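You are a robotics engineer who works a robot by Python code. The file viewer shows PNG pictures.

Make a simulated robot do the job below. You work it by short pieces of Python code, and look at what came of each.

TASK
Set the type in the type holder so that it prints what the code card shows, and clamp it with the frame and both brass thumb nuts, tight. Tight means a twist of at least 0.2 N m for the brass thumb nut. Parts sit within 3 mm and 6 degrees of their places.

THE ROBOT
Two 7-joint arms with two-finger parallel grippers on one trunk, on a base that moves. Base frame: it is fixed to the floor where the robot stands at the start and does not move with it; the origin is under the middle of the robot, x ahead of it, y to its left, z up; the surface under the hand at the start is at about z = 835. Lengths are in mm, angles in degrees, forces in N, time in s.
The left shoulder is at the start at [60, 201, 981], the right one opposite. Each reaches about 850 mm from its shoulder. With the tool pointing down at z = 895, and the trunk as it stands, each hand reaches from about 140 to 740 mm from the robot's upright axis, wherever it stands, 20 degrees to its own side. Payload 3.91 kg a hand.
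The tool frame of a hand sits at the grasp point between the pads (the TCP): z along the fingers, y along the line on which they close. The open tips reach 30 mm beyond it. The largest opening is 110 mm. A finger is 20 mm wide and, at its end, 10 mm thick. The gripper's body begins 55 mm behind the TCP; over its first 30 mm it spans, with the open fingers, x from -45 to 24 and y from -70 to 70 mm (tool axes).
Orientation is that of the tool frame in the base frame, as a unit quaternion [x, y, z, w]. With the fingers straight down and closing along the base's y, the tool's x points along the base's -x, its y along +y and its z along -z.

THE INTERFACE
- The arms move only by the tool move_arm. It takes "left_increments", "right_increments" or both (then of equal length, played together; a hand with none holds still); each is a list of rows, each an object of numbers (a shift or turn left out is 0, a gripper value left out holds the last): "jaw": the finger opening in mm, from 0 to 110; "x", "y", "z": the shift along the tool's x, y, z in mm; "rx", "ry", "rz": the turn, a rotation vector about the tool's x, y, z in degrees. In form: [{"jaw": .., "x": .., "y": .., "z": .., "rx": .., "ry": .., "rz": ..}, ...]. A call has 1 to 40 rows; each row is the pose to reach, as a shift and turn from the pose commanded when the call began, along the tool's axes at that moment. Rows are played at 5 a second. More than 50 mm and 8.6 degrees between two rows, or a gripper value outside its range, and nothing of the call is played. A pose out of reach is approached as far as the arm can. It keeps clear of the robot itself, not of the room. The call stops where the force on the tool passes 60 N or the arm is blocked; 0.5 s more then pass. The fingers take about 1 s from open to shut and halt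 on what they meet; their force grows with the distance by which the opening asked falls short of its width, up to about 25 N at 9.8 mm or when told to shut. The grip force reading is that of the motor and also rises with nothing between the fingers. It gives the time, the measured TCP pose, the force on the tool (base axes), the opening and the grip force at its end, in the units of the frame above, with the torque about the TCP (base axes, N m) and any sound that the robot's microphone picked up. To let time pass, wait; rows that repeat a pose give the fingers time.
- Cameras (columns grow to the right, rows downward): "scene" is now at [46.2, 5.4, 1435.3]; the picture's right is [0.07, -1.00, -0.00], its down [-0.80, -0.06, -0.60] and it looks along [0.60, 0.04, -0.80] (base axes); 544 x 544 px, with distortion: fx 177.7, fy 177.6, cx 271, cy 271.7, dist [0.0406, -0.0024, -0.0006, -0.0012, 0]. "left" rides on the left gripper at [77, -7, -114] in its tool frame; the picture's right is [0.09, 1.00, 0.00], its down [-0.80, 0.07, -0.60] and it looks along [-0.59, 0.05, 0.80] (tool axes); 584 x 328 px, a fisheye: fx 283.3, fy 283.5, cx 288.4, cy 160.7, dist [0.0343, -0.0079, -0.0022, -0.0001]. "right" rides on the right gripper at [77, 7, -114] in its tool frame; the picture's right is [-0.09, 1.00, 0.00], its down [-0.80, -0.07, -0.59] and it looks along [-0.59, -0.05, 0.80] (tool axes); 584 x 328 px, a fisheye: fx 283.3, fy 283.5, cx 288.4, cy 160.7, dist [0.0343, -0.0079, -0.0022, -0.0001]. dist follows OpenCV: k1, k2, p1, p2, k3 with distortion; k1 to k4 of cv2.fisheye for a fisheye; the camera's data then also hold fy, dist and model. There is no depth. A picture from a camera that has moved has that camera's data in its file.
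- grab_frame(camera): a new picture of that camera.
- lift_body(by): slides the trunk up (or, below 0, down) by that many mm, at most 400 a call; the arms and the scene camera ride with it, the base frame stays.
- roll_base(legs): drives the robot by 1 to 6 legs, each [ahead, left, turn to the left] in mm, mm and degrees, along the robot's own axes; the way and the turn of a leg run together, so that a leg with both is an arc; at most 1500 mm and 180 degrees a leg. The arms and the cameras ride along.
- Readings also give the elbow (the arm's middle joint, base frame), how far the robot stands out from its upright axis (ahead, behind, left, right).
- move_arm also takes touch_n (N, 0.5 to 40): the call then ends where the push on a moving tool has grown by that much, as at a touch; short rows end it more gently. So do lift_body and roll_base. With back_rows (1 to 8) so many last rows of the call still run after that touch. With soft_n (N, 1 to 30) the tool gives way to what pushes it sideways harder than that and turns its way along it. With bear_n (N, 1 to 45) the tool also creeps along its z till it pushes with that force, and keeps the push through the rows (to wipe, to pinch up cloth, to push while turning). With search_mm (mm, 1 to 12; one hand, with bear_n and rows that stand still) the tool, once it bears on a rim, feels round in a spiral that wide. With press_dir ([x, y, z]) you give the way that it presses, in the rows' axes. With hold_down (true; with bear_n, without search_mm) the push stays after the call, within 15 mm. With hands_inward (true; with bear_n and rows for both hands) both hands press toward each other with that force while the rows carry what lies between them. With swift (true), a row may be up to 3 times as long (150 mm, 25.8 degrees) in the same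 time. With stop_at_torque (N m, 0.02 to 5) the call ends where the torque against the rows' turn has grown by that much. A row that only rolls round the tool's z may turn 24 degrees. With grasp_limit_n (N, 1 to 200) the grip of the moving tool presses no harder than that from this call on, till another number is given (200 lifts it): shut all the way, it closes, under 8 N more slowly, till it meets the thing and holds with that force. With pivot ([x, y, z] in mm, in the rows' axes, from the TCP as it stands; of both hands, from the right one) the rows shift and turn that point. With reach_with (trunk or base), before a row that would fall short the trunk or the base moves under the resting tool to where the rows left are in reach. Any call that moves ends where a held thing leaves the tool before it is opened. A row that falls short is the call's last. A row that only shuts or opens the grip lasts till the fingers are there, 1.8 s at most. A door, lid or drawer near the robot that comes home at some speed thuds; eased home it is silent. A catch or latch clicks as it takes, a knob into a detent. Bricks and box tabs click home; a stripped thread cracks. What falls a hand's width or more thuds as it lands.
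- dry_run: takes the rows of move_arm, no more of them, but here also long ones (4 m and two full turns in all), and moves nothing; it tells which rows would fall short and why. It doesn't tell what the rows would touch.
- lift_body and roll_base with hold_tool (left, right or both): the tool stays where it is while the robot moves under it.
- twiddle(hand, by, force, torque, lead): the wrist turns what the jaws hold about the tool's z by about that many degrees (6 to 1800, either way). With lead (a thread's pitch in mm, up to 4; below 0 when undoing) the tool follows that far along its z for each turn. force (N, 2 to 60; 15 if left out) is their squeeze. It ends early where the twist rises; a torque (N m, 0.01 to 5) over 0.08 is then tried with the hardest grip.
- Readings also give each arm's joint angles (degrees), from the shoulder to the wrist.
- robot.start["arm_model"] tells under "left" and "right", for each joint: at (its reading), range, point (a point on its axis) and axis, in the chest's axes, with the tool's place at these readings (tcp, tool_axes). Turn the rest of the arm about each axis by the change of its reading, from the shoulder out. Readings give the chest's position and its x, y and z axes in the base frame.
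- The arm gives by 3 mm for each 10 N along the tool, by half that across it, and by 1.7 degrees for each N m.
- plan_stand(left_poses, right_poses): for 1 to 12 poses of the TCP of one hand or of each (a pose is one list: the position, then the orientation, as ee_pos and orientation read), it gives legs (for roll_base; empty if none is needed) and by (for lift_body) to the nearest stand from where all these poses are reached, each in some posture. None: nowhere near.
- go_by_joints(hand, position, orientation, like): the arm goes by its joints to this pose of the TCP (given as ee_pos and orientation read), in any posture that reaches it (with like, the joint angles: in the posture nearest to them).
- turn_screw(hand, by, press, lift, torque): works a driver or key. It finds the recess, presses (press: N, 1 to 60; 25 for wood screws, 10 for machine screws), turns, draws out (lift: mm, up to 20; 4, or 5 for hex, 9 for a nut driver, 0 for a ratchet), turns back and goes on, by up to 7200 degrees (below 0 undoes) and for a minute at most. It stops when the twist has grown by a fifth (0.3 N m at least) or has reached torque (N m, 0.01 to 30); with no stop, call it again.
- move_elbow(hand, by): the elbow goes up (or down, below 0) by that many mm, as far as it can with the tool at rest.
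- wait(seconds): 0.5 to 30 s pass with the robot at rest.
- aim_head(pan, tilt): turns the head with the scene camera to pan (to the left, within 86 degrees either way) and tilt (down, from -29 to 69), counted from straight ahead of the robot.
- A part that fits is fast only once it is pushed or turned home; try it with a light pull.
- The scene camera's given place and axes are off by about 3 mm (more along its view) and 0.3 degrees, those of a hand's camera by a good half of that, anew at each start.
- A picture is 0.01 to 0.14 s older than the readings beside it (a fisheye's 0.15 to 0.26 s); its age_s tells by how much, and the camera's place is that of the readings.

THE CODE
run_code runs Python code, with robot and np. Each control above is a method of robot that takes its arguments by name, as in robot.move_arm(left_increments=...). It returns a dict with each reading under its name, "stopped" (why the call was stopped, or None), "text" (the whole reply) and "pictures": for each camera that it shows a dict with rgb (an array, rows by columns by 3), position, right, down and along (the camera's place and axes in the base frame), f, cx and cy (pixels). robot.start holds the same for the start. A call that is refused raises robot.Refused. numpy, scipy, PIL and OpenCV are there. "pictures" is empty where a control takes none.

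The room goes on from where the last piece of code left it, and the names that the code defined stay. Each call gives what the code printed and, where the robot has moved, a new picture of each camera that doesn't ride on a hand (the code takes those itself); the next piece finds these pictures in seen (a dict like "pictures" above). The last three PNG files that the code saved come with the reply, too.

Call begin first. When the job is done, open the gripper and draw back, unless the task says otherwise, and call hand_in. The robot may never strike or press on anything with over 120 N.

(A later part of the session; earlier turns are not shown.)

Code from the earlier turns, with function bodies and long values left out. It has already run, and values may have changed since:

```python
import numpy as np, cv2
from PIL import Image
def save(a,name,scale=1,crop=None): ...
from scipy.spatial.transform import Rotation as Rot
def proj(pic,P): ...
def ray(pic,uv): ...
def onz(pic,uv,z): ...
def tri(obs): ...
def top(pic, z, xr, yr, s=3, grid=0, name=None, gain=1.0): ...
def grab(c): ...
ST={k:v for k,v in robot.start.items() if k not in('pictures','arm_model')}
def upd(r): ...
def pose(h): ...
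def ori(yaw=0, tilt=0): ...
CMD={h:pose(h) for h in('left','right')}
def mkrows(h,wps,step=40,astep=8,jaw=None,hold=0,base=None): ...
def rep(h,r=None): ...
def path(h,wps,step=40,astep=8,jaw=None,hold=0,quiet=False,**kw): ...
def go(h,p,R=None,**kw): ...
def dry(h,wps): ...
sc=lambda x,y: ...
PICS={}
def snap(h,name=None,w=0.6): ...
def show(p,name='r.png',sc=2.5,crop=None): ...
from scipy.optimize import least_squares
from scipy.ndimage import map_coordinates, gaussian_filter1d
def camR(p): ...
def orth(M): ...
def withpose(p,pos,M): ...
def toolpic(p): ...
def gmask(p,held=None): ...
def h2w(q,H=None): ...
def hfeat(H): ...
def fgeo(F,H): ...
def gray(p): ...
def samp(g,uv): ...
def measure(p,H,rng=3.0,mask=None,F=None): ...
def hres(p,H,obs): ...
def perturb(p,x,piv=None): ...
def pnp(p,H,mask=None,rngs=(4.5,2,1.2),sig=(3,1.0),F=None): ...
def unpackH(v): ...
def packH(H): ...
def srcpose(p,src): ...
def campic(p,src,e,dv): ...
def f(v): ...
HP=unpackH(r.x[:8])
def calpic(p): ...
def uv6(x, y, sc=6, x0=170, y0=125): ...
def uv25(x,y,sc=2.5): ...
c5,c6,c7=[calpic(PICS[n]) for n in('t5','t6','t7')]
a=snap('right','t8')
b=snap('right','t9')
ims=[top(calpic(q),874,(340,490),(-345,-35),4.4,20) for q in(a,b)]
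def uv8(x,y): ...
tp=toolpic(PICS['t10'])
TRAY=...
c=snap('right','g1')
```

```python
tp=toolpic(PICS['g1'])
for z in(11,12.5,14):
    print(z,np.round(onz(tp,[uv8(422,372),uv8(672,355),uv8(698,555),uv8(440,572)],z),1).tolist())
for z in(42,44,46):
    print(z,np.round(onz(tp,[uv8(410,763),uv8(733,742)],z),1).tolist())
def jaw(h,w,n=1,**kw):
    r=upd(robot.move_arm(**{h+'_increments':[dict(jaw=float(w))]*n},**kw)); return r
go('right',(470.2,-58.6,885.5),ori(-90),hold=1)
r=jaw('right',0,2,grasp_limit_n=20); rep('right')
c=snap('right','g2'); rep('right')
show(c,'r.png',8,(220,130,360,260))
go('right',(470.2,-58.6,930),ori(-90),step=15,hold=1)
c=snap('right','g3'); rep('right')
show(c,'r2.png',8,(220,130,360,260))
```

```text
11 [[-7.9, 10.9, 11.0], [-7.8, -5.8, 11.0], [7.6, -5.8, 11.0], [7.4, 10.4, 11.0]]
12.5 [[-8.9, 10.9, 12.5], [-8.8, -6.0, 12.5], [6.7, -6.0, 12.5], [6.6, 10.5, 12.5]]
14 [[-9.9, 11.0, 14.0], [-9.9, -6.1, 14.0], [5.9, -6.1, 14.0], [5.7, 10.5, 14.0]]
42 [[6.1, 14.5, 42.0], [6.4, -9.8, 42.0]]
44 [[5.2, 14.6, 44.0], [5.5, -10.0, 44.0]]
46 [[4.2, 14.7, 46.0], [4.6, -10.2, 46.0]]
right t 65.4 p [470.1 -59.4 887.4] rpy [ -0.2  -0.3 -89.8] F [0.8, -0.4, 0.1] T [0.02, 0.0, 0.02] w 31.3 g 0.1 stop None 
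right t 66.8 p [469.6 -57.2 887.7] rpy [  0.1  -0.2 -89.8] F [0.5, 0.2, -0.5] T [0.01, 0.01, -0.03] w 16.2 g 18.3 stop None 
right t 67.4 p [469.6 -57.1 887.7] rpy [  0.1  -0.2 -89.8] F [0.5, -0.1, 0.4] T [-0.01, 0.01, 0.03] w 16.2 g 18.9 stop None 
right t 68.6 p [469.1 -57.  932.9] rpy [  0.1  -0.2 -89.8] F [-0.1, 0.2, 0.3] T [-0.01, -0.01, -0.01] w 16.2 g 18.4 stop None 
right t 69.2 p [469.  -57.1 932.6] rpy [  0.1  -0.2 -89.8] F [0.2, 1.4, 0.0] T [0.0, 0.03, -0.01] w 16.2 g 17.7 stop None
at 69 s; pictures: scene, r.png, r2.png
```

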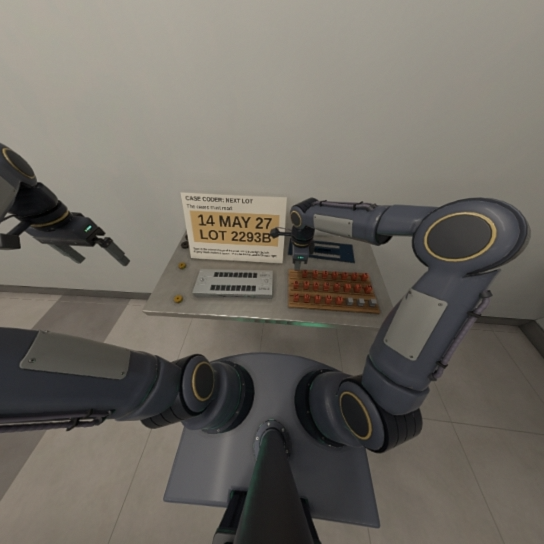

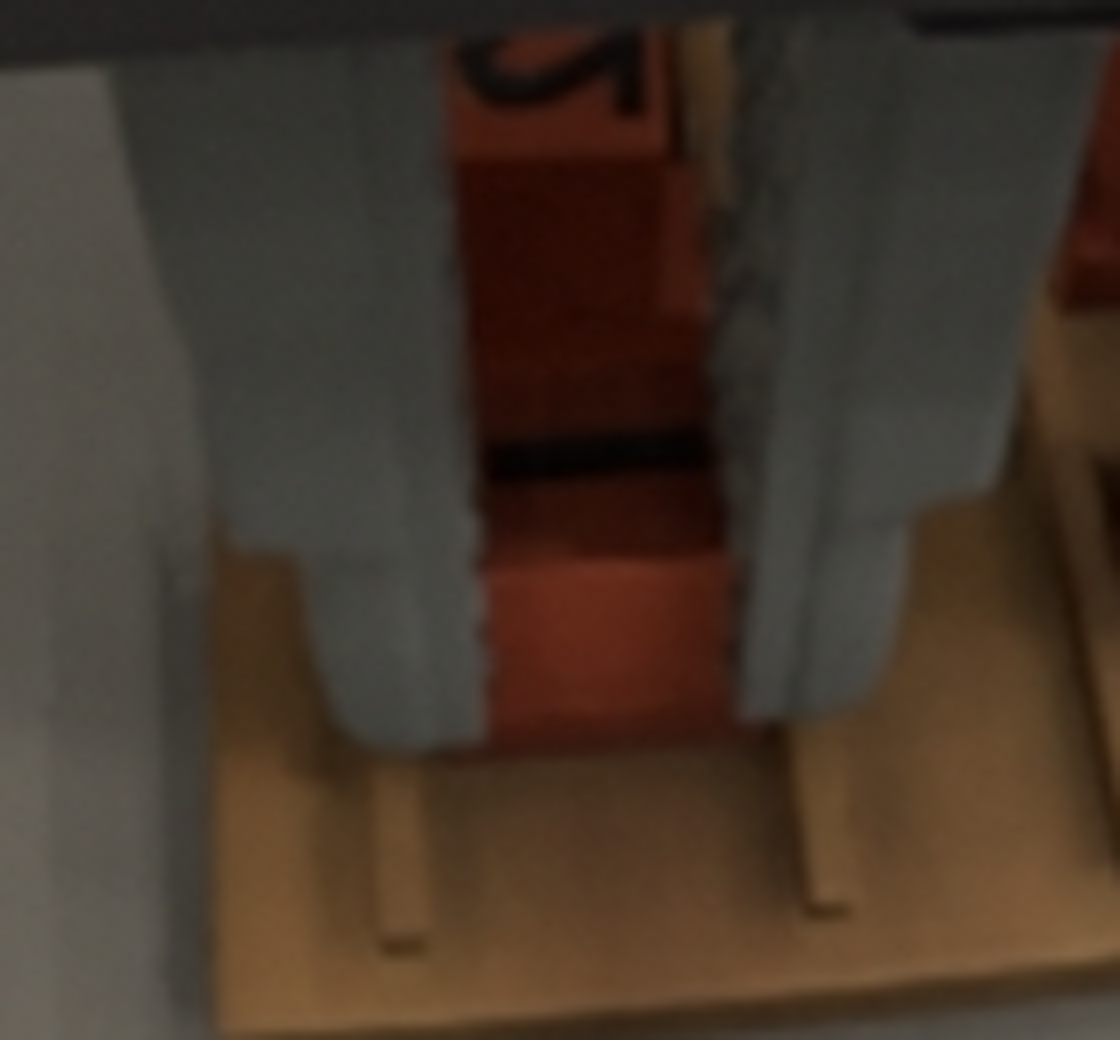

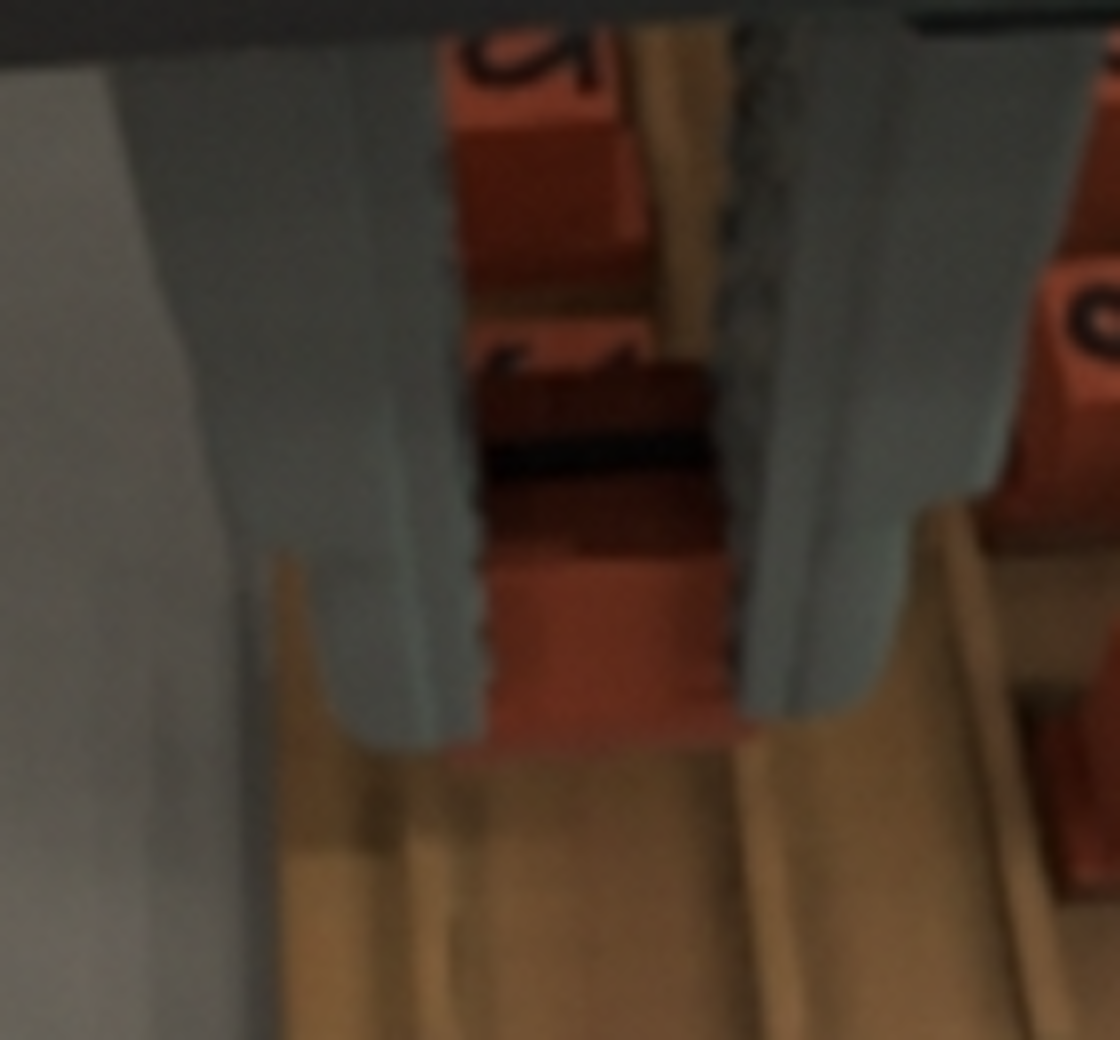

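```python
YH=-90+HP['yaw']
FILLED=[]
def fullmask(p,held=True):
    m=gmask(p,held=((-11,10),(-14,14),(8,47)) if held else None)
    q=calpic(p)
    for ls,i in FILLED:
        g=np.array([[ls*30+a,(i-4)*19+b,z] for a in(-15,15) for b in(-12,12) for z in(0,)]+[[ls*30+a,(i-4)*19+b,28] for a in(-11,11) for b in(-11,11)],float)
        cv2.fillConvexPoly(m,cv2.convexHull(np.round(proj(q,h2w(g))).astype(np.int32)),0)
    return m
def locate(p,held=True,sig=(1.5,0.2)):
    # true tool pose from the pocket edges; returns calibrated picture, tool position in holder axes, tool rotation in holder axes
    q=calpic(p); m=fullmask(p,held); x=np.zeros(6); piv=p['tcp']
    for rng in(3.5,1.8,1.2):
        obs=measure(perturb(q,x,piv),HP,rng,m)
        x=least_squares(lambda x:np.r_[hres(perturb(q,x,piv),HP,obs)/0.15,x[:3]/sig[0],x[3:]/sig[1]],x,loss='soft_l1').x
    qq=perturb(q,x,piv); res=hres(qq,HP,obs)
    Hi=Rot.from_euler('z',-HP['yaw'],degrees=True)
    t=Hi.apply(p['tcp']+x[:3]-HP['c']); Rt=Hi*Rot.from_rotvec(np.radians(x[3:]))*p['R']
    return dict(pic=qq,t=t,R=Rt,n=len(obs),rms=res.std(),x=x,obs=obs)
def prl(l): print('tool in holder',np.round(l['t'],2),'rpy',np.round((l['R']*ori(-90).inv()).as_euler('xyz',degrees=True),2),'n',l['n'],'rms %.2f'%l['rms'],'corr',np.round(l['x'],2))
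path('right',[((460,20,945),ori(YH)),(h2w([0,-55,70]),ori(YH)),(h2w([0,-55,52]),ori(YH))],hold=1)
c=snap('right','g4'); l=locate(c); prl(l)
go('right',h2w([0,-55,36]),step=1.5,touch_n=2.5)
c=snap('right','g5'); rep('right'); l=locate(c); prl(l)
show(c,'r.png');show(c,'r2.png',8,(220,130,360,260))
```

```text
right t 71.4 p [410.1 120.9 918.8] rpy [  0.    0.3 -87.6] F [0.2, 0.6, 0.5] T [-0.03, 0.03, 0.0] w 16.2 g 18.2 stop None 
tool in holder [ -0.85 -55.31  55.34] rpy [ 0.31  0.03 -0.17] n 44 rms 0.12 corr [ 1.87 -0.09 -0.61 -0.02  0.04  0.08]
right t 74.3 p [412.9 120.1 907. ] rpy [  0.    0.3 -87.6] F [0.1, -0.6, -0.1] T [-0.01, 0.0, -0.01] w 16.2 g 18.4 stop stopped in row 9 (right hand): the force on the tool changed by as much as was asked; the commanded pose now lies on the row's line, as far along as the tool got 
right t 74.9 p [412.8 120.1 907.1] rpy [  0.    0.3 -87.6] F [-0.5, 0.5, -0.6] T [0.0, 0.0, 0.0] w 16.2 g 18.5 stop None 
tool in holder [ -0.06 -56.17  44.19] rpy [ 0.34  0.   -0.19] n 42 rms 0.11 corr [ 0.11 -0.21  0.04  0.01  0.01  0.06]
at 75 s; pictures: scene, r.png, r2.png
```

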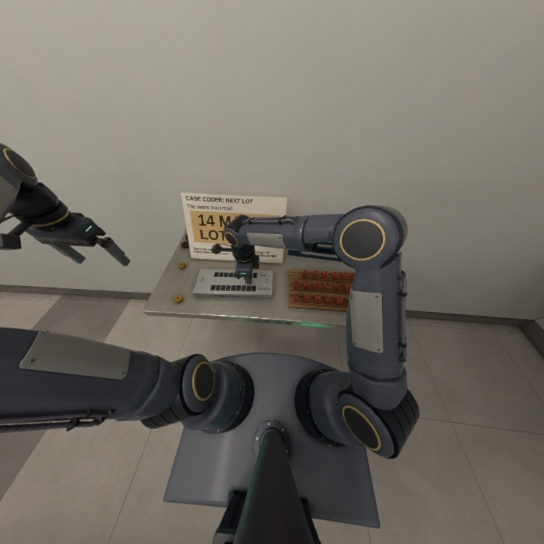

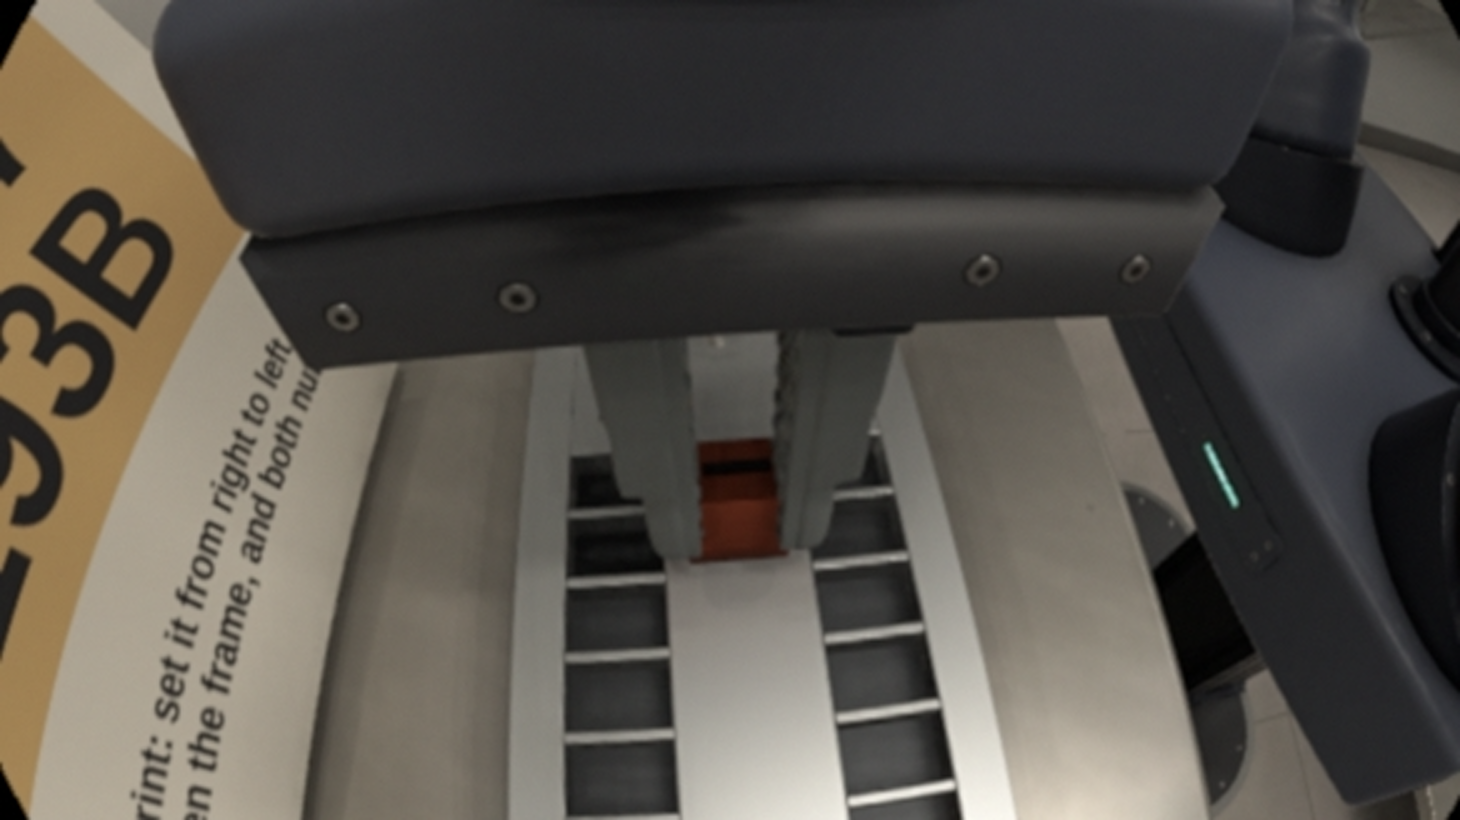

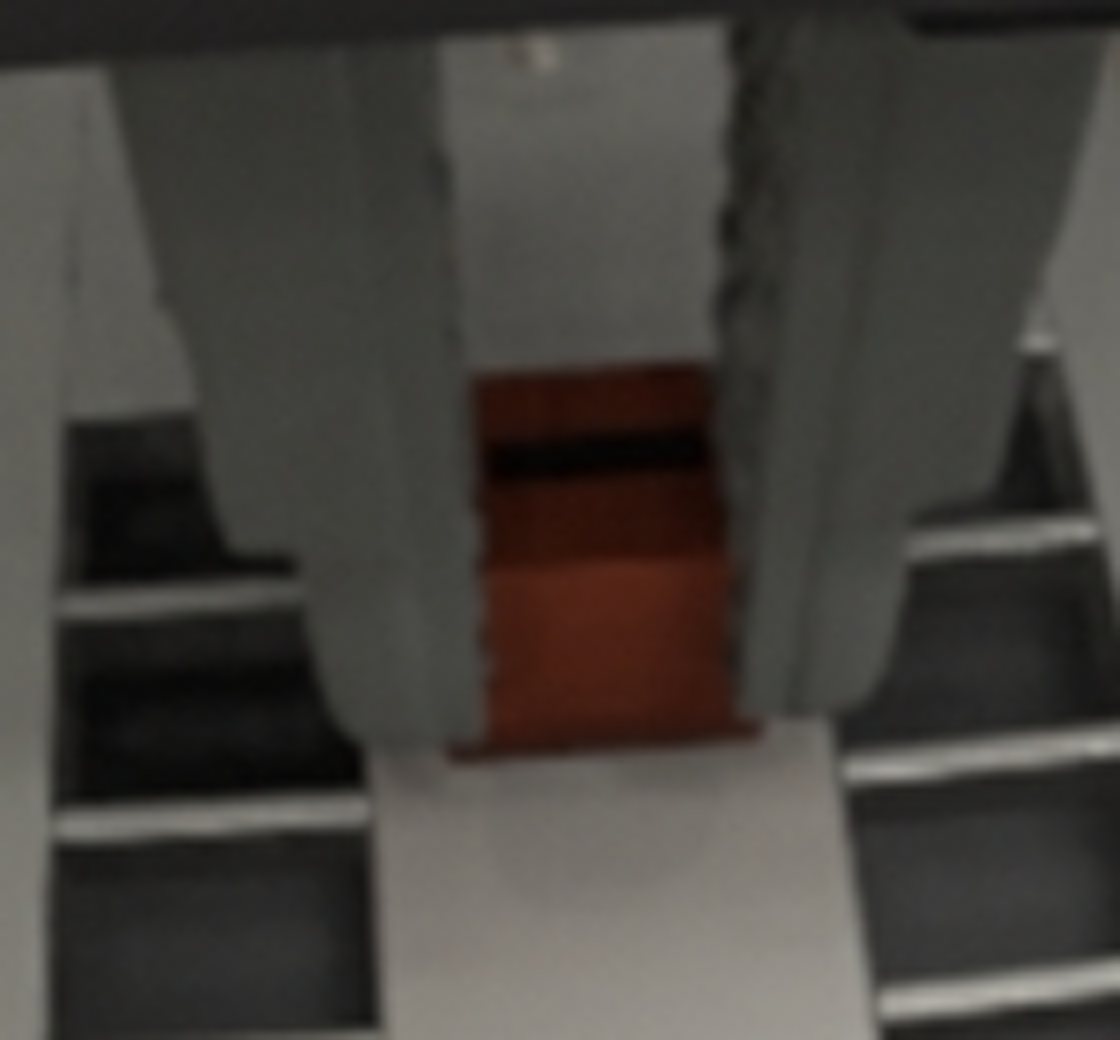

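```python
def path(h,wps,step=40,astep=8,jaw=None,hold=0,quiet=False,**kw):
    p0,R0=CMD[h]
    rows,end=mkrows(h,wps,step,astep,jaw,hold)
    r=upd(robot.move_arm(**{h+'_increments':rows},**kw))
    if kw.get('bear_n') or kw.get('soft_n'): CMD[h]=pose(h)
    elif r['stopped']:
        d=end[0]-p0
        if len(wps)==1 and (R0.inv()*end[1]).magnitude()<0.002 and np.linalg.norm(d)>0 and "row's line" in r['stopped']:
            u=d/np.linalg.norm(d); CMD[h]=(p0+u*((pose(h)[0]-p0)@u),R0)
        else: CMD[h]=pose(h)
    else: CMD[h]=end
    if not quiet or (r['stopped'] and quiet!='all'): rep(h,r)
    return r
def rel(h,d,yaw=0,**kw):
    p,R_=CMD[h]; return path(h,[(p+np.array(d,float),Rot.from_euler('z',yaw,degrees=True)*R_)],**kw)
def sync(h,a=0.4):
    p,R_=CMD[h]; q,Q=pose(h)
    CMD[h]=(p+a*(q-p),Rot.from_rotvec(a*(Q*R_.inv()).as_rotvec())*R_)
def rgbs(p,uv):
    g=p['rgb'].astype(np.float32)/255
    return np.stack([samp(g[...,k],uv) for k in range(3)],-1)
def pk(xs,v,lo,hi):
    idx=np.where((xs>=lo)&(xs<=hi))[0]; k=idx[np.argmax(v[idx])]
    if k in(0,len(xs)-1): return xs[k],0
    den=(v[k-1]-2*v[k]+v[k+1]); dk=0.5*(v[k-1]-v[k+1])/den if den<0 else 0
    return xs[k]+np.clip(dk,-1,1)*(xs[1]-xs[0]),v[k]
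def prof(p,z,yr=(-5.5,4.5),xs=np.arange(-14,14,0.05)):
    tp=toolpic(p); ys=np.linspace(*yr,11)
    X,Y=np.meshgrid(xs,ys,indexing='ij')
    c=rgbs(p,proj(tp,np.stack([X,Y,np.full_like(X,z)],-1))).mean(1)
    return xs,c
def pieceedges(p,zb=44.2,ht=30.,grey=False):
    xs,c=prof(p,zb-ht); d=gaussian_filter1d(c,7,axis=0,order=1)*20
    g=np.linalg.norm(d,axis=1)
    far=pk(xs,g,-13,-7.5); near=pk(xs,g,3.5,9.5)
    xs,c=prof(p,zb); d=gaussian_filter1d(c,7,axis=0,order=1)*20
    g=np.linalg.norm(d,axis=1)
    bot=pk(xs,g,3,10)
    red=(c[:,0]-c[:,1])/(c.sum(1)+0.1); botr=pk(xs,-gaussian_filter1d(red,7,order=1)*20,3,10)
    return far,near,bot,botr
for n in('g3','g4','g5'): print(n,np.round(pieceedges(PICS[n]),2).tolist())
tp=toolpic(PICS['g5'])
print(np.round(onz(tp,[uv8(448,768),uv8(763,740)],44.2),2))
CMD['right']=(CMD['right'][0],ori(YH))
rel('right',[0,0,8],quiet=True)
go('right',h2w([30.5,-76+2.2,55]),ori(YH),quiet=True)
go('right',h2w([30.5,-76+2.2,47]),step=4,quiet=True)
c=snap('right','g6'); l=locate(c); prl(l); print(np.round(pieceedges(c),2).tolist())
show(c,'r2.png',8,(220,130,360,260))
```

```text
g3 [[-9.57, 0.11], [5.68, 0.13], [5.32, 0.02], [5.13, 0.04]]
g4 [[-9.48, 0.24], [5.79, 0.12], [5.6, 0.12], [5.05, 0.09]]
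g5 [[-9.51, 0.22], [5.79, 0.11], [5.49, 0.26], [4.79, 0.12]]
[[  5.7   11.71  44.2 ]
 [  5.47 -12.31  44.2 ]]
tool in holder [ 30.11 -73.17  47.9 ] rpy [ 0.1  -0.19 -0.15] n 41 rms 0.12 corr [ 0.34  0.82 -0.06 -0.21 -0.2   0.1 ]
[[-9.46, 0.22], [5.8, 0.1], [9.47, 0.26], [6.16, 0.11]]
at 78 s; pictures: scene, r2.png
```

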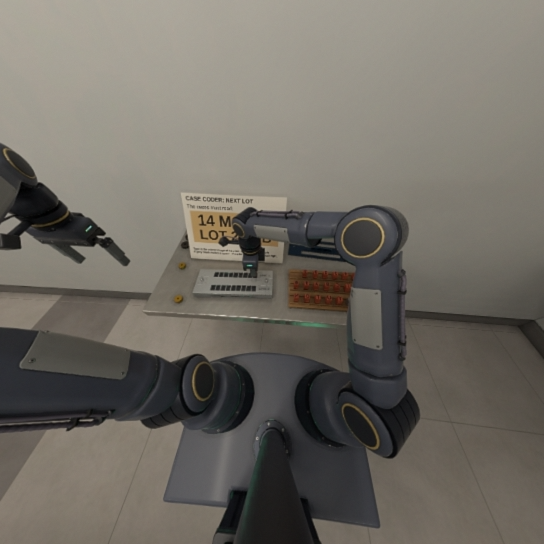

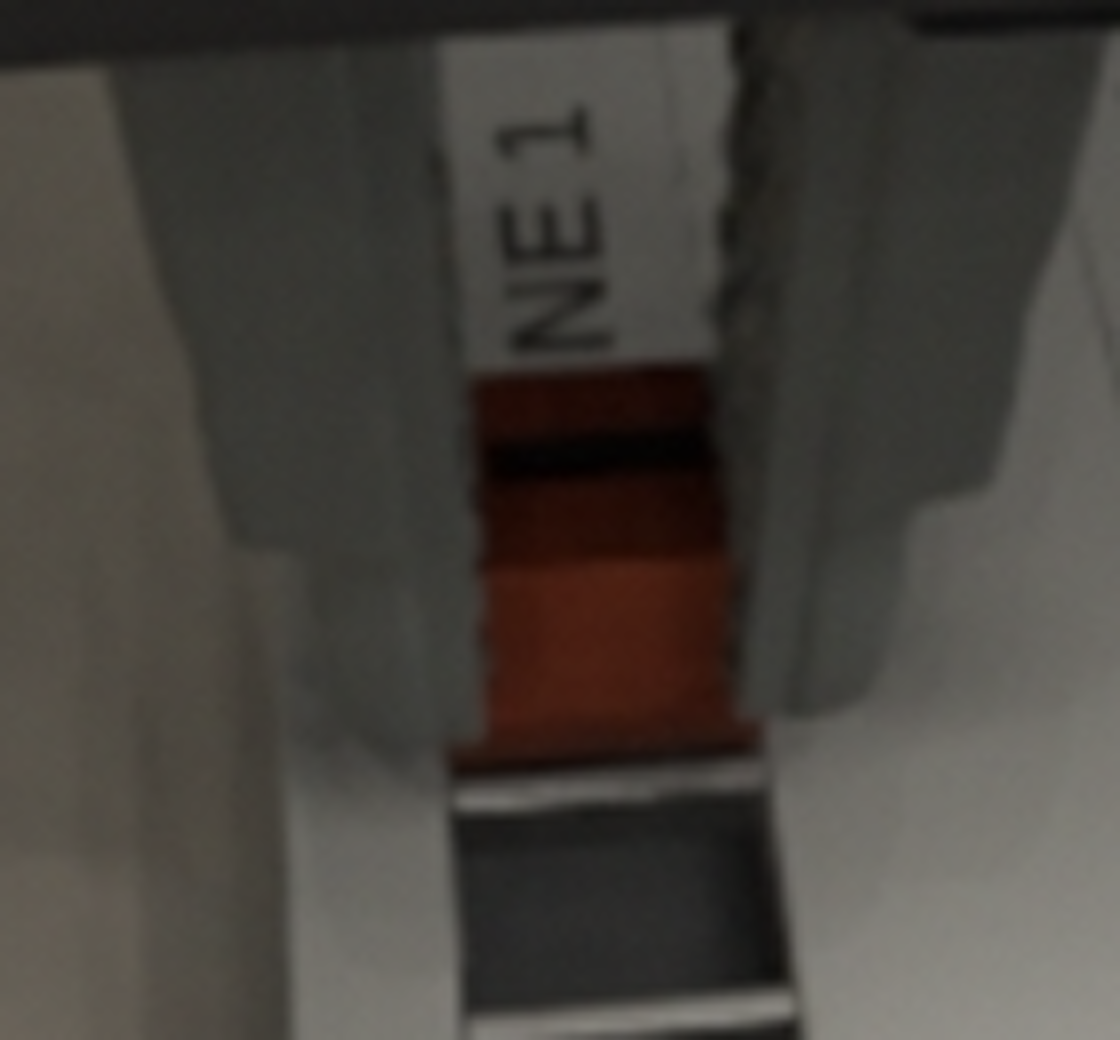

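```python
HR=Rot.from_euler('z',HP['yaw'],degrees=True)
def footerr(l,pc,ls,i):
    f=l['t']+l['R'].apply(pc)
    return f-np.array([ls*30,(i-4)*19,0.])
def align(pc,ls,i,gap=2.0,tol=0.2,n=5):
    for k in range(n):
        c=snap('right',w=0.5); l=locate(c); e=footerr(l,pc,ls,i)
        yw=(l['R']*ori(-90).inv()).as_euler('xyz',degrees=True)
        print('  align',k,np.round(e,2),'rpy',np.round(yw,2),'n',l['n'],'rms %.2f'%l['rms'])
        if abs(e[0])<tol and abs(e[1])<tol and abs(yw[2])<0.6: return c,l,e,True
        if k==n-1: break
        d=np.array([-e[0],-e[1],0])*(1.0 if k==0 else 0.8); d[2]=np.clip(gap-e[2],-3,3) if (e[2]<gap-1 or e[2]>gap+1.2) else 0
        rel('right',HR.apply(d),yaw=-yw[2] if abs(yw[2])>0.35 else 0,quiet=True)
    return c,l,e,False
pc=np.array([-2.0,-0.3,44.2])
c,l,e,ok=align(pc,1,0)
r=rel('right',[0,0,-16],step=1.5,touch_n=3)
c=snap('right','g7'); rep('right'); l=locate(c); print(np.round(footerr(l,pc,1,0),2)); print(np.round(pieceedges(c),2).tolist())
show(c,'r2.png',8,(220,130,360,260))
```

```text
align 0 [-0.04  0.91  3.7 ] rpy [ 0.11 -0.2  -0.15] n 41 rms 0.11
  align 1 [-0.08 -0.31  1.66] rpy [ 0.12 -0.11 -0.15] n 43 rms 0.11
  align 2 [-0.05 -0.26  1.74] rpy [ 0.14 -0.11 -0.16] n 43 rms 0.12
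  align 3 [0.92 0.68 1.08] rpy [ 0.27 -0.24 -0.18] n 42 rms 0.11
  align 4 [-0.15  0.06  1.75] rpy [ 0.11 -0.2  -0.15] n 41 rms 0.12
right t 84.5 p [443.5 103.5 897.5] rpy [  0.    0.3 -87.6] F [0.2, -1.0, 0.7] T [0.01, -0.05, -0.01] w 16.2 g 18.4 stop stopped in row 10 (right hand): the force on the tool changed by as much as was asked; the commanded pose now lies on the row's line, as far along as the tool got 
right t 85.1 p [443.5 103.4 897.5] rpy [  0.    0.3 -87.6] F [0.6, 0.0, 0.0] T [0.01, -0.01, 0.02] w 16.2 g 18.5 stop None 
[-0.38  0.01 -9.46]
[[-9.57, 0.17], [5.78, 0.07], [4.36, 0.3], [3.0, 0.02]]
at 85 s; pictures: scene, r2.png
```

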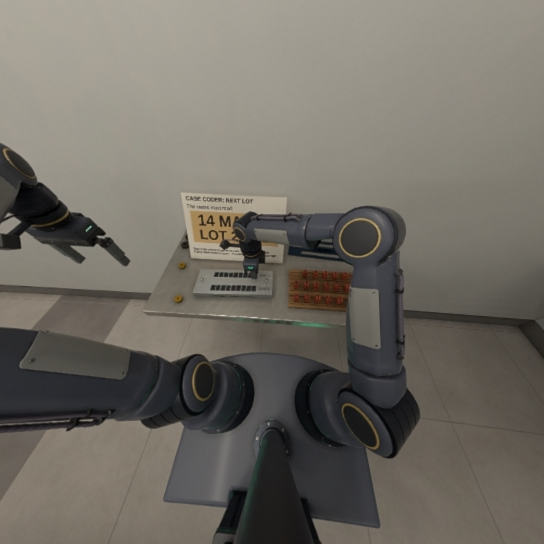

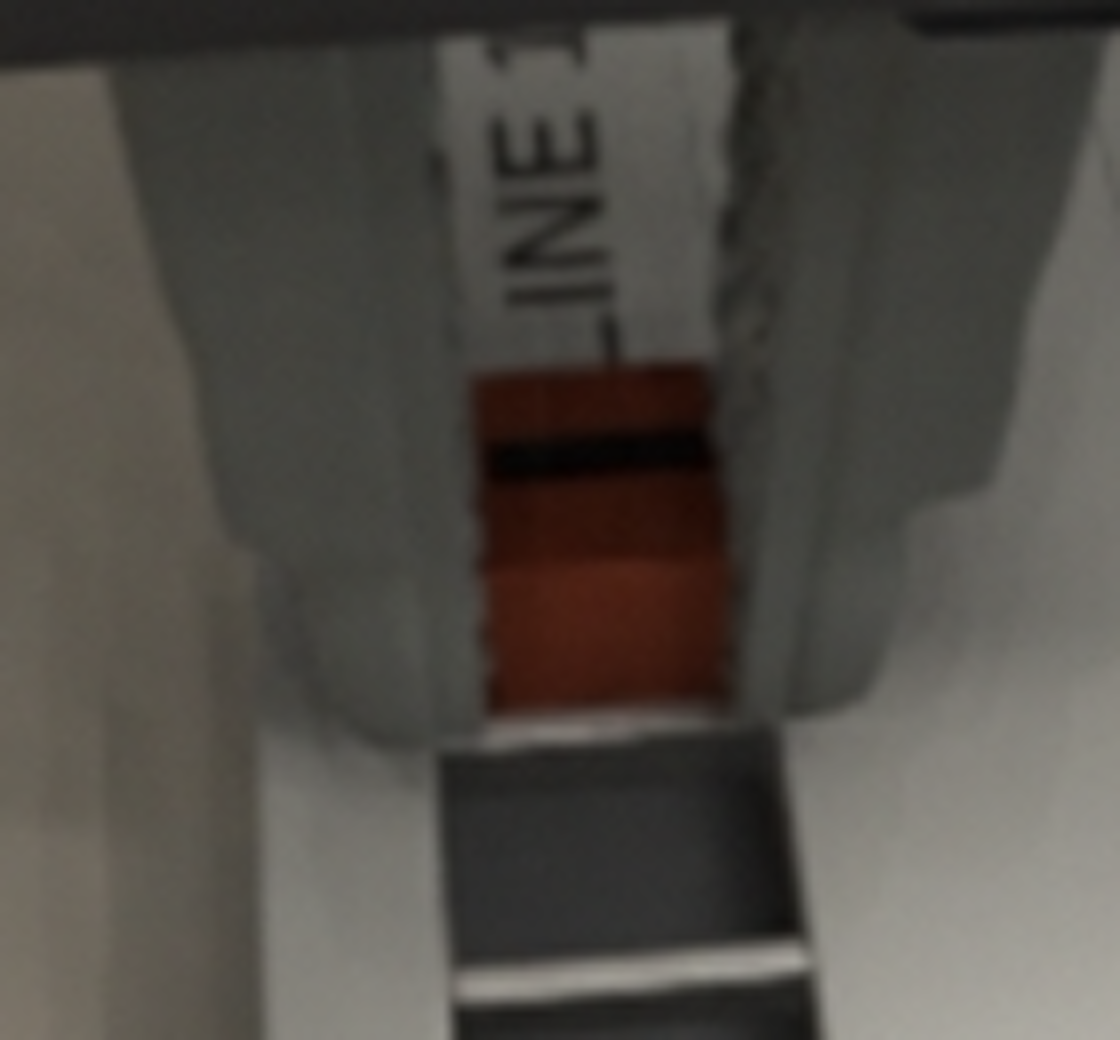

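```python
jaw('right',30,2); rep('right')
rel('right',[0,0,15],step=5,quiet=True); rel('right',[0,0,30],quiet=True)
FILLED.append((1,0))
c=snap('right','g8'); l=locate(c,held=False); prl(l); sync('right')
show(c,'r.png')
# hover over the 4
x,y=TRAY['4']
go('right',(x+0.7,y+1.0,945),ori(-90),jaw=32,quiet=True); go('right',(x+0.7,y+1.0,912),quiet=True)
c=snap('right','g9'); rep('right'); print(CMD['right'][0])
show(c,'r2.png',8,(220,130,360,260))
```

```text
right t 86.1 p [443.4 103.2 897.8] rpy [  0.    0.3 -87.6] F [-0.4, 1.2, -0.9] T [0.02, 0.0, 0.0] w 30.1 g 0.1 stop None 
tool in holder [ 30.43 -73.07  79.15] rpy [ 0.17 -0.14 -0.16] n 42 rms 0.10 corr [ 0.75 -0.06  0.5  -0.15 -0.14  0.09]
right t 92.3 p [ 467.  -247.9  912.6] rpy [ -0.1  -0.1 -89.7] F [-0.7, -0.2, 0.2] T [0.02, 0.0, 0.0] w 32.3 g 0.1 stop None 
[ 469.5 -247.8  912. ]
at 92 s; pictures: scene, r.png, r2.png
```

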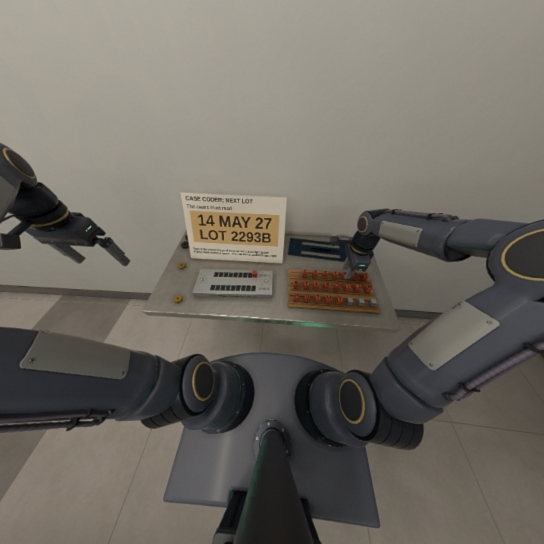

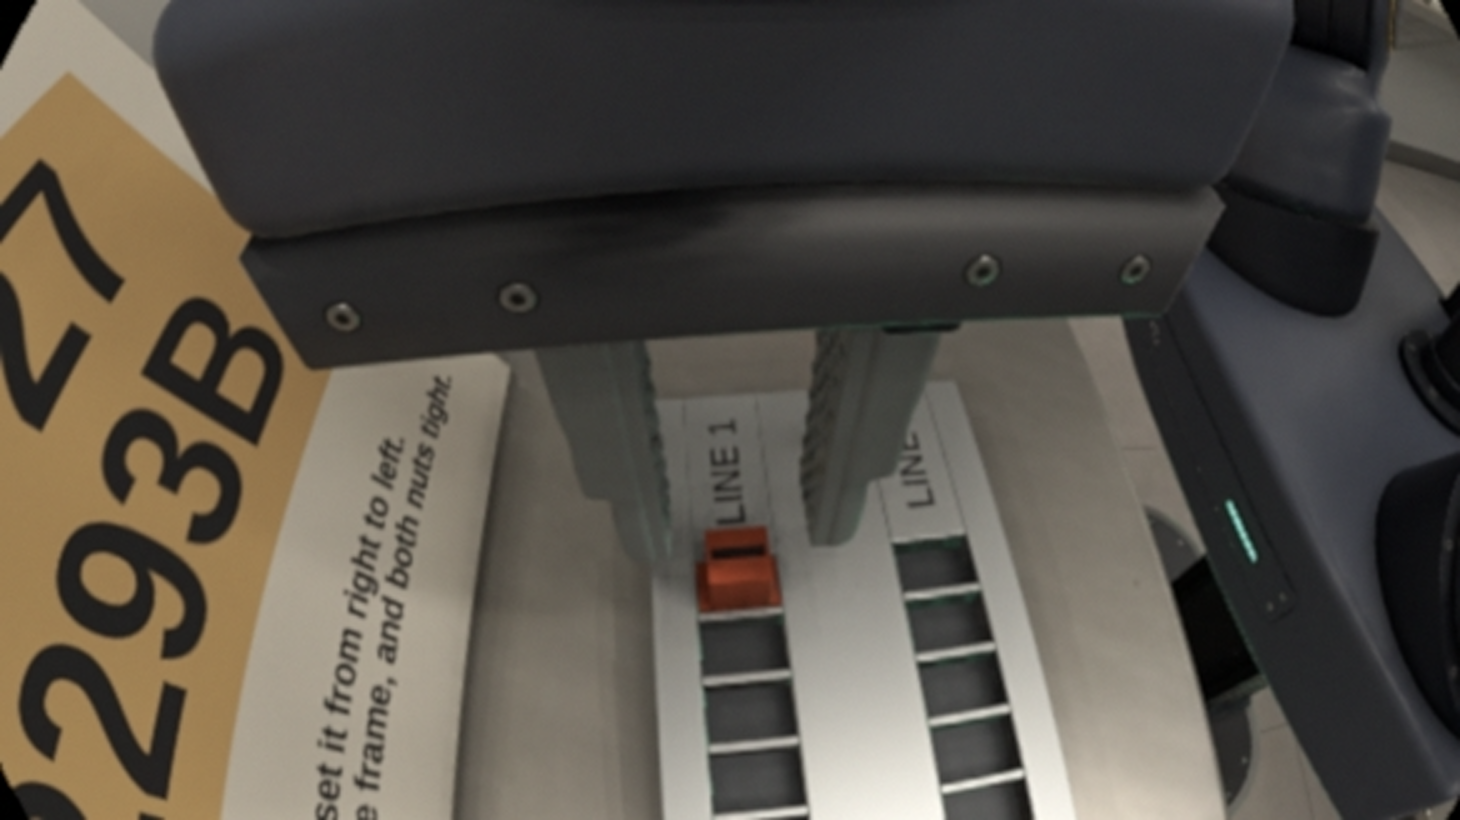

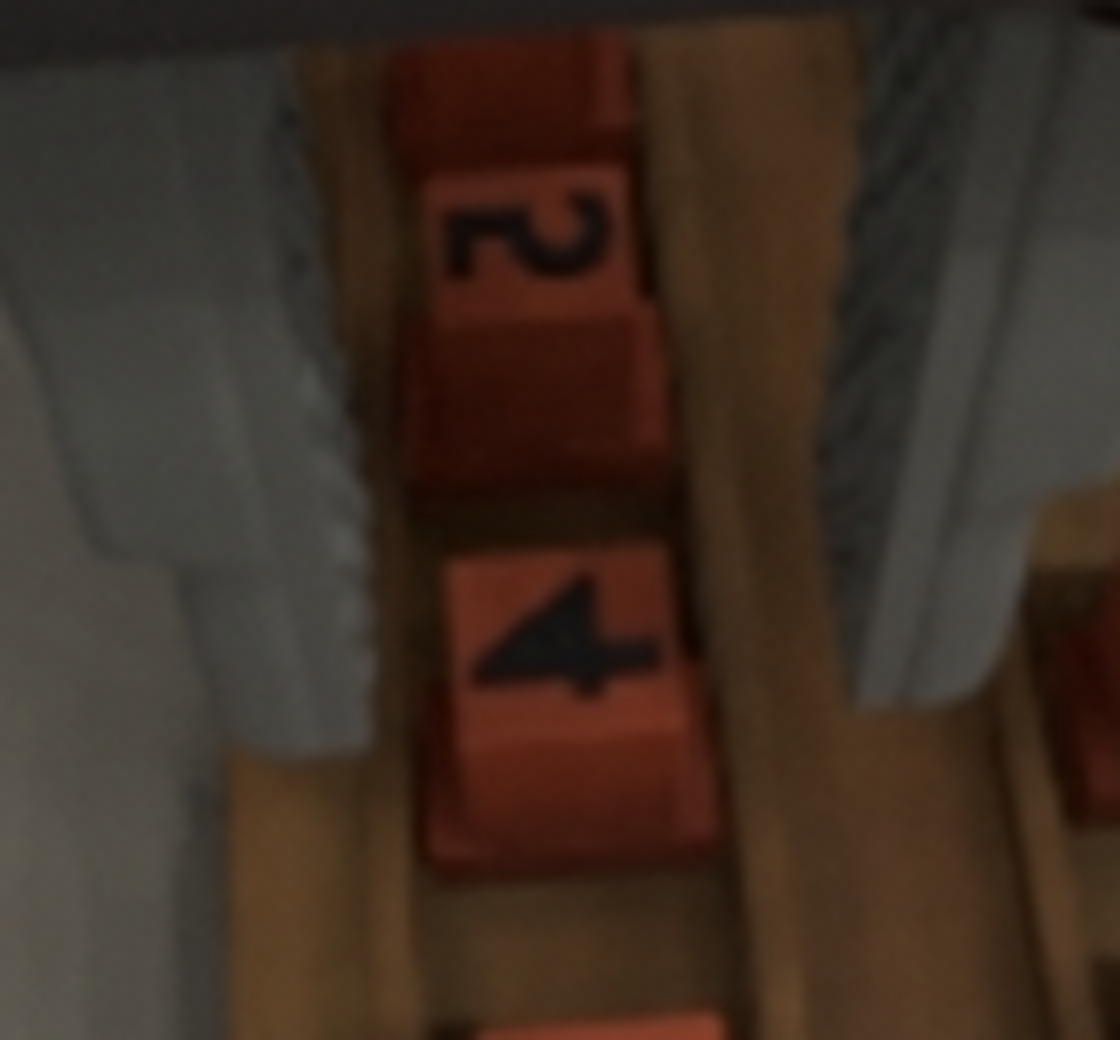

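```python
def facefit(p,z,c0=(-1.5,-0.3),rng=5,wx=15.6,wy=16.8):
    tp=toolpic(p); st=0.1
    xs=c0[0]+np.arange(-rng-11,rng+11,st); ys=c0[1]+np.arange(-rng-11,rng+11,st)
    X,Y=np.meshgrid(xs,ys,indexing='ij')
    uv=proj(tp,np.stack([X,Y,np.full_like(X,z)],-1)).astype(np.float32)
    im=cv2.remap(np.sqrt(p['rgb'].astype(np.float32)/255),uv[...,0],uv[...,1],cv2.INTER_CUBIC)
    gx=gaussian_filter1d(cv2.blur(im,(110,1)),6,axis=0,order=1); gy=gaussian_filter1d(cv2.blur(im,(1,70)),6,axis=1,order=1)
    gx=np.linalg.norm(gx,axis=2)**0.5; gy=np.linalg.norm(gy,axis=2)**0.5
    n=len(xs); hx=int(round(wx/2/st)); hy=int(round(wy/2/st)); a=110; I=np.arange(a,n-a)
    S=gx[np.ix_(I-hx,I)]+gx[np.ix_(I+hx,I)]+gy[np.ix_(I-40,I-hy)]+gy[np.ix_(I-40,I+hy)]
    k=np.unravel_index(np.argmax(S),S.shape)
    return np.array([xs[I[k[0]]],ys[I[k[1]]]]),float(S.max())
def overlay(p,pts_list,sc=6,crop=(230,135,350,250),tool=True):
    q=toolpic(p) if tool else p
    a=p['rgb'][::-1,::-1][crop[1]:crop[3],crop[0]:crop[2]]
    a=cv2.resize(np.clip(a*1.5,0,255).astype(np.uint8),None,fx=sc,fy=sc,interpolation=cv2.INTER_CUBIC)
    for pts in pts_list:
        uv=proj(q,pts); u=((583-uv[:,0]-crop[0])+.5)*sc-.5; v=((327-uv[:,1]-crop[1])+.5)*sc-.5
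        for x,y in zip(u,v): cv2.circle(a,(int(round(x)),int(round(y))),2,(0,255,255),-1)
    return a
def rect(c,z,wx=15.6,wy=16.8): return np.array([[c[0]+sx*wx/2,c[1]+sy*wy/2,z] for sx in(-1,1) for sy in(-1,1)])
for n in('t10','g1','g9'):
    p=PICS[n]; print(n,facefit(p,p['tcp'][2]-873.5))
TGT=np.array([-2.0,-0.4])
def pick(name,hover=True):
    grey=name[0]=='_'; zt=868.5 if grey else 873.5
    x,y=TRAY[name]; ims=[]
    if hover:
        p0=CMD['right'][0]
        path('right',[((p0[0],p0[1],max(p0[2],942)),None),((x+1.0,y+1.5,942),ori(-90)),((x+1.0,y+1.5,912),None)],jaw=32,quiet=True)
    c=snap('right'); z=c['tcp'][2]-zt; f,s_=facefit(c,z); ims.append(overlay(c,[rect(f,z)],4))
    print(name,'hover face',np.round(f,1),round(s_,3),'tcp',c['tcp'])
    d=f-TGT
    assert np.abs(d).max()<4.5
    dz=886.6-c['tcp'][2]
    rel('right',[d[1],d[0],0],quiet=True)
    r=rel('right',[0,0,dz],step=8,touch_n=4,quiet=True); assert not r['stopped']
    for k in range(3):
        c=snap('right'); z=c['tcp'][2]-zt; f,s_=facefit(c,z,rng=3); d=f-TGT
        print('  low face',np.round(f,1),round(s_,3),'tcp',c['tcp'])
        if (abs(d[1])<0.8 and -1.0<d[0]<0.7) or k==2: break
        rel('right',[d[1]*0.8,d[0]*0.8,0],quiet=True)
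    ims.append(overlay(c,[rect(f,z)],4)); z1=c['tcp'][2]
    jaw('right',0,2,grasp_limit_n=20); c=snap('right'); rep('right'); z2=c['tcp'][2]
    assert 14<ST['right_gripper_width']<18.5
    zb=(z1+z2)/2-843.0
    rel('right',[0,0,15],step=6,quiet=True); rel('right',[0,0,42],quiet=True)
    c=snap('right'); ims.append(overlay(c,[],4)); sync('right')
    return zb,ims
zb,ims=pick('4',hover=False); print(zb)
path('right',[(h2w([0,-45,79]),ori(YH)),(h2w([0,-45,58]),None)],quiet=True)
c=snap('right'); print(np.round(pieceedges(c,zb),2).tolist()); ims.append(overlay(c,[],4))
Image.fromarray(np.hstack(ims)).save('r.png')
```

```text
t10 (array([-1.4,  0.7]), 0.39314261078834534)
g1 (array([-1.6,  2.4]), 0.4110404849052429)
g9 (array([-1.6,  2.2]), 0.43885916471481323)
4 hover face [-1.6  2.2] 0.441 tcp [ 467.  -247.9  912.6]
  low face [-3.  -1.8] 0.363 tcp [ 471.5 -246.8  887.3]
  low face [-1.4 -1.4] 0.383 tcp [ 471.5 -248.7  886.7]
  low face [-0.8 -0.1] 0.397 tcp [ 468.7 -248.4  884.9]
right t 99.7 p [ 470.1 -246.6  886.1] rpy [ -0.2  -0.1 -89.8] F [-1.1, 0.2, 1.5] T [-0.02, -0.01, -0.01] w 16.2 g 18.0 stop None 
42.5
[[-9.19, 0.26], [5.94, 0.13], [5.49, 0.11], [4.91, 0.08]]
at 106 s; pictures: scene, r.png
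```

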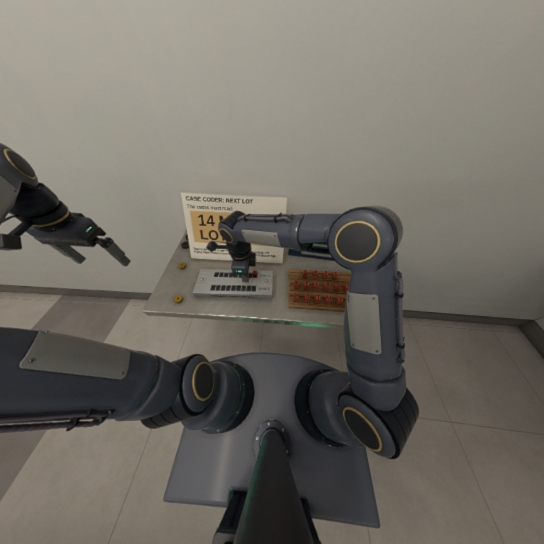

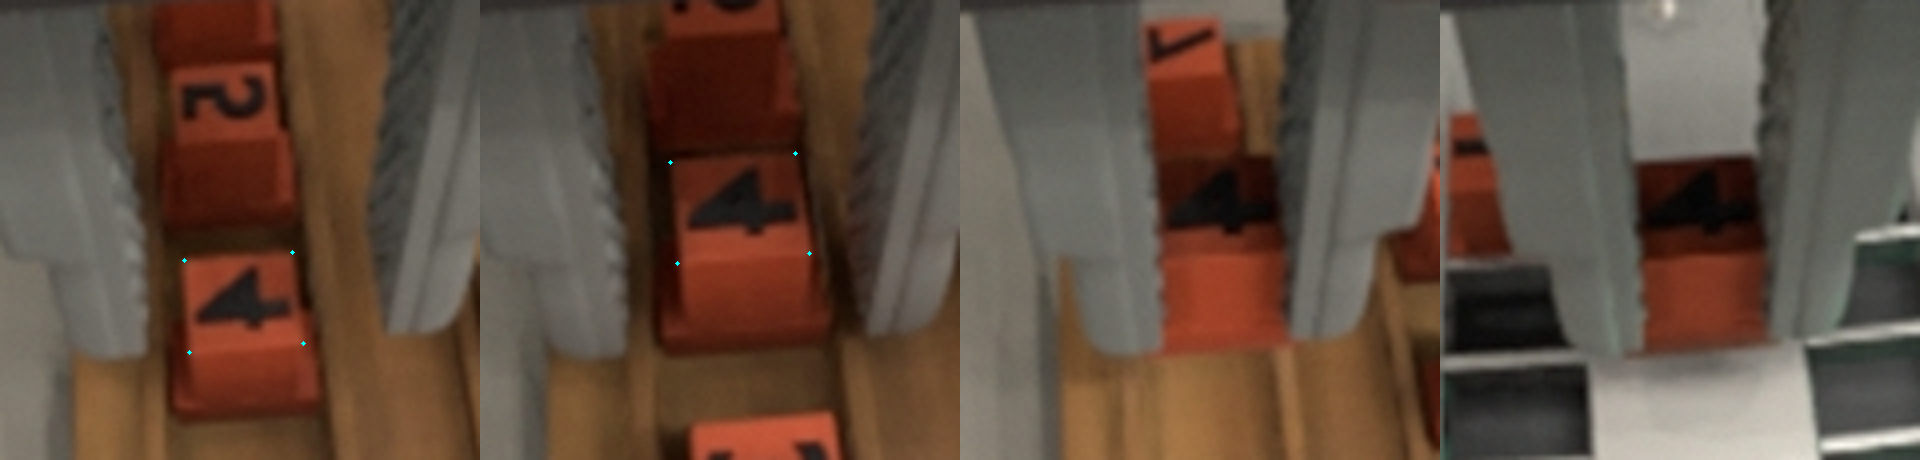

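```python
def carry(ls,i,zb):
    b=(i-4)*19+14
    path('right',[(h2w([0,-150,82]),ori(YH)),(h2w([0,b,82]),None),(h2w([0,b,zb+15]),None)],quiet=True)
def inhand(zb,grey=False):
    c=snap('right'); far,near,bot,botr=pieceedges(c,zb,25. if grey else 30.)
    xt=(far[0]+near[0])/2-0.15; xb=bot[0]-7.5
    print('  in hand: far %.2f near %.2f bot %.2f -> xt %.2f xb %.2f'%(far[0],near[0],bot[0],xt,xb),np.round([far[1],near[1],bot[1]],2))
    return c,xt,xb
def place(ls,i,zb,xc,release=True):
    pc=np.array([xc,-0.3,zb]); b=(i-4)*19
    c=snap('right'); l=locate(c); e=footerr(l,pc,ls,i)
    p0=CMD['right'][0]; yw=(l['R']*ori(-90).inv()).as_euler('xyz',degrees=True)
    R1=Rot.from_euler('z',-yw[2],degrees=True)*CMD['right'][1]
    path('right',[(p0+HR.apply([-e[0],0,0]),R1),(p0+HR.apply([-e[0],-e[1]+0.5,0]),None)],step=15,quiet=True)
    r=rel('right',[0,0,3.2-e[2]],step=4,touch_n=4,quiet=True)
    for attempt in range(4):
        c,l,e,ok=align(pc,ls,i,gap=2.2,tol=0.25,n=6)
        r=rel('right',[0,0,-(e[2]+13.5)],step=1.5,touch_n=3,quiet='all')
        c=snap('right'); l=locate(c); e=footerr(l,pc,ls,i)
        print('  after descent',np.round(e,2),'stopped' if r['stopped'] else 'no stop','F',ST['right_ft_force'])
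        if e[2]<-3: break
        # on the rim: learn the true bottom, re-measure
        pc[0]-=0.5*e[2]*1.0; pc[2]+=e[2]; print('  rim; new pc',np.round(pc,2))
        rel('right',[0,0,3],quiet=True)
    im=overlay(c,[],4)
    if e[2]>-7.8 or not r['stopped']: print('NOT SEATED'); return False,[im]
    if release:
        jaw('right',30,2); rel('right',[0,0,16],step=5,quiet=True); rel('right',[0,0,30],quiet=True)
        FILLED.append((ls,i)); c=snap('right'); sync('right')
    return True,[im,overlay(c,[],4,(230,160,350,275))]
c,xt,xb=inhand(zb)
ok,ims=place(1,1,zb,(xt+xb)/2)
Image.fromarray(np.hstack(ims)).save('r.png')
```

```text
in hand: far -9.21 near 5.91 bot 5.52 -> xt -1.80 xb -1.98 [0.25 0.13 0.1 ]
  align 0 [2.16 0.58 5.37] rpy [-0.22 -0.51 -0.01] n 49 rms 0.11
  align 1 [-0.73 -0.19  2.01] rpy [-0.2  -0.51 -0.02] n 46 rms 0.11
  align 2 [-0.72 -0.19  1.99] rpy [-0.21 -0.5  -0.02] n 46 rms 0.11
  align 3 [ 0.3  -0.31  1.4 ] rpy [-0.35 -0.67  0.03] n 47 rms 0.11
  align 4 [0.17 0.53 1.5 ] rpy [-0.27 -0.54 -0.01] n 47 rms 0.11
  align 5 [0.14 0.4  1.64] rpy [-0.21 -0.55 -0.02] n 47 rms 0.11
  after descent [ 0.26  0.38 -8.16] stopped F [-0.7, -0.1, -0.4]
at 121 s; pictures: scene, r.png
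```

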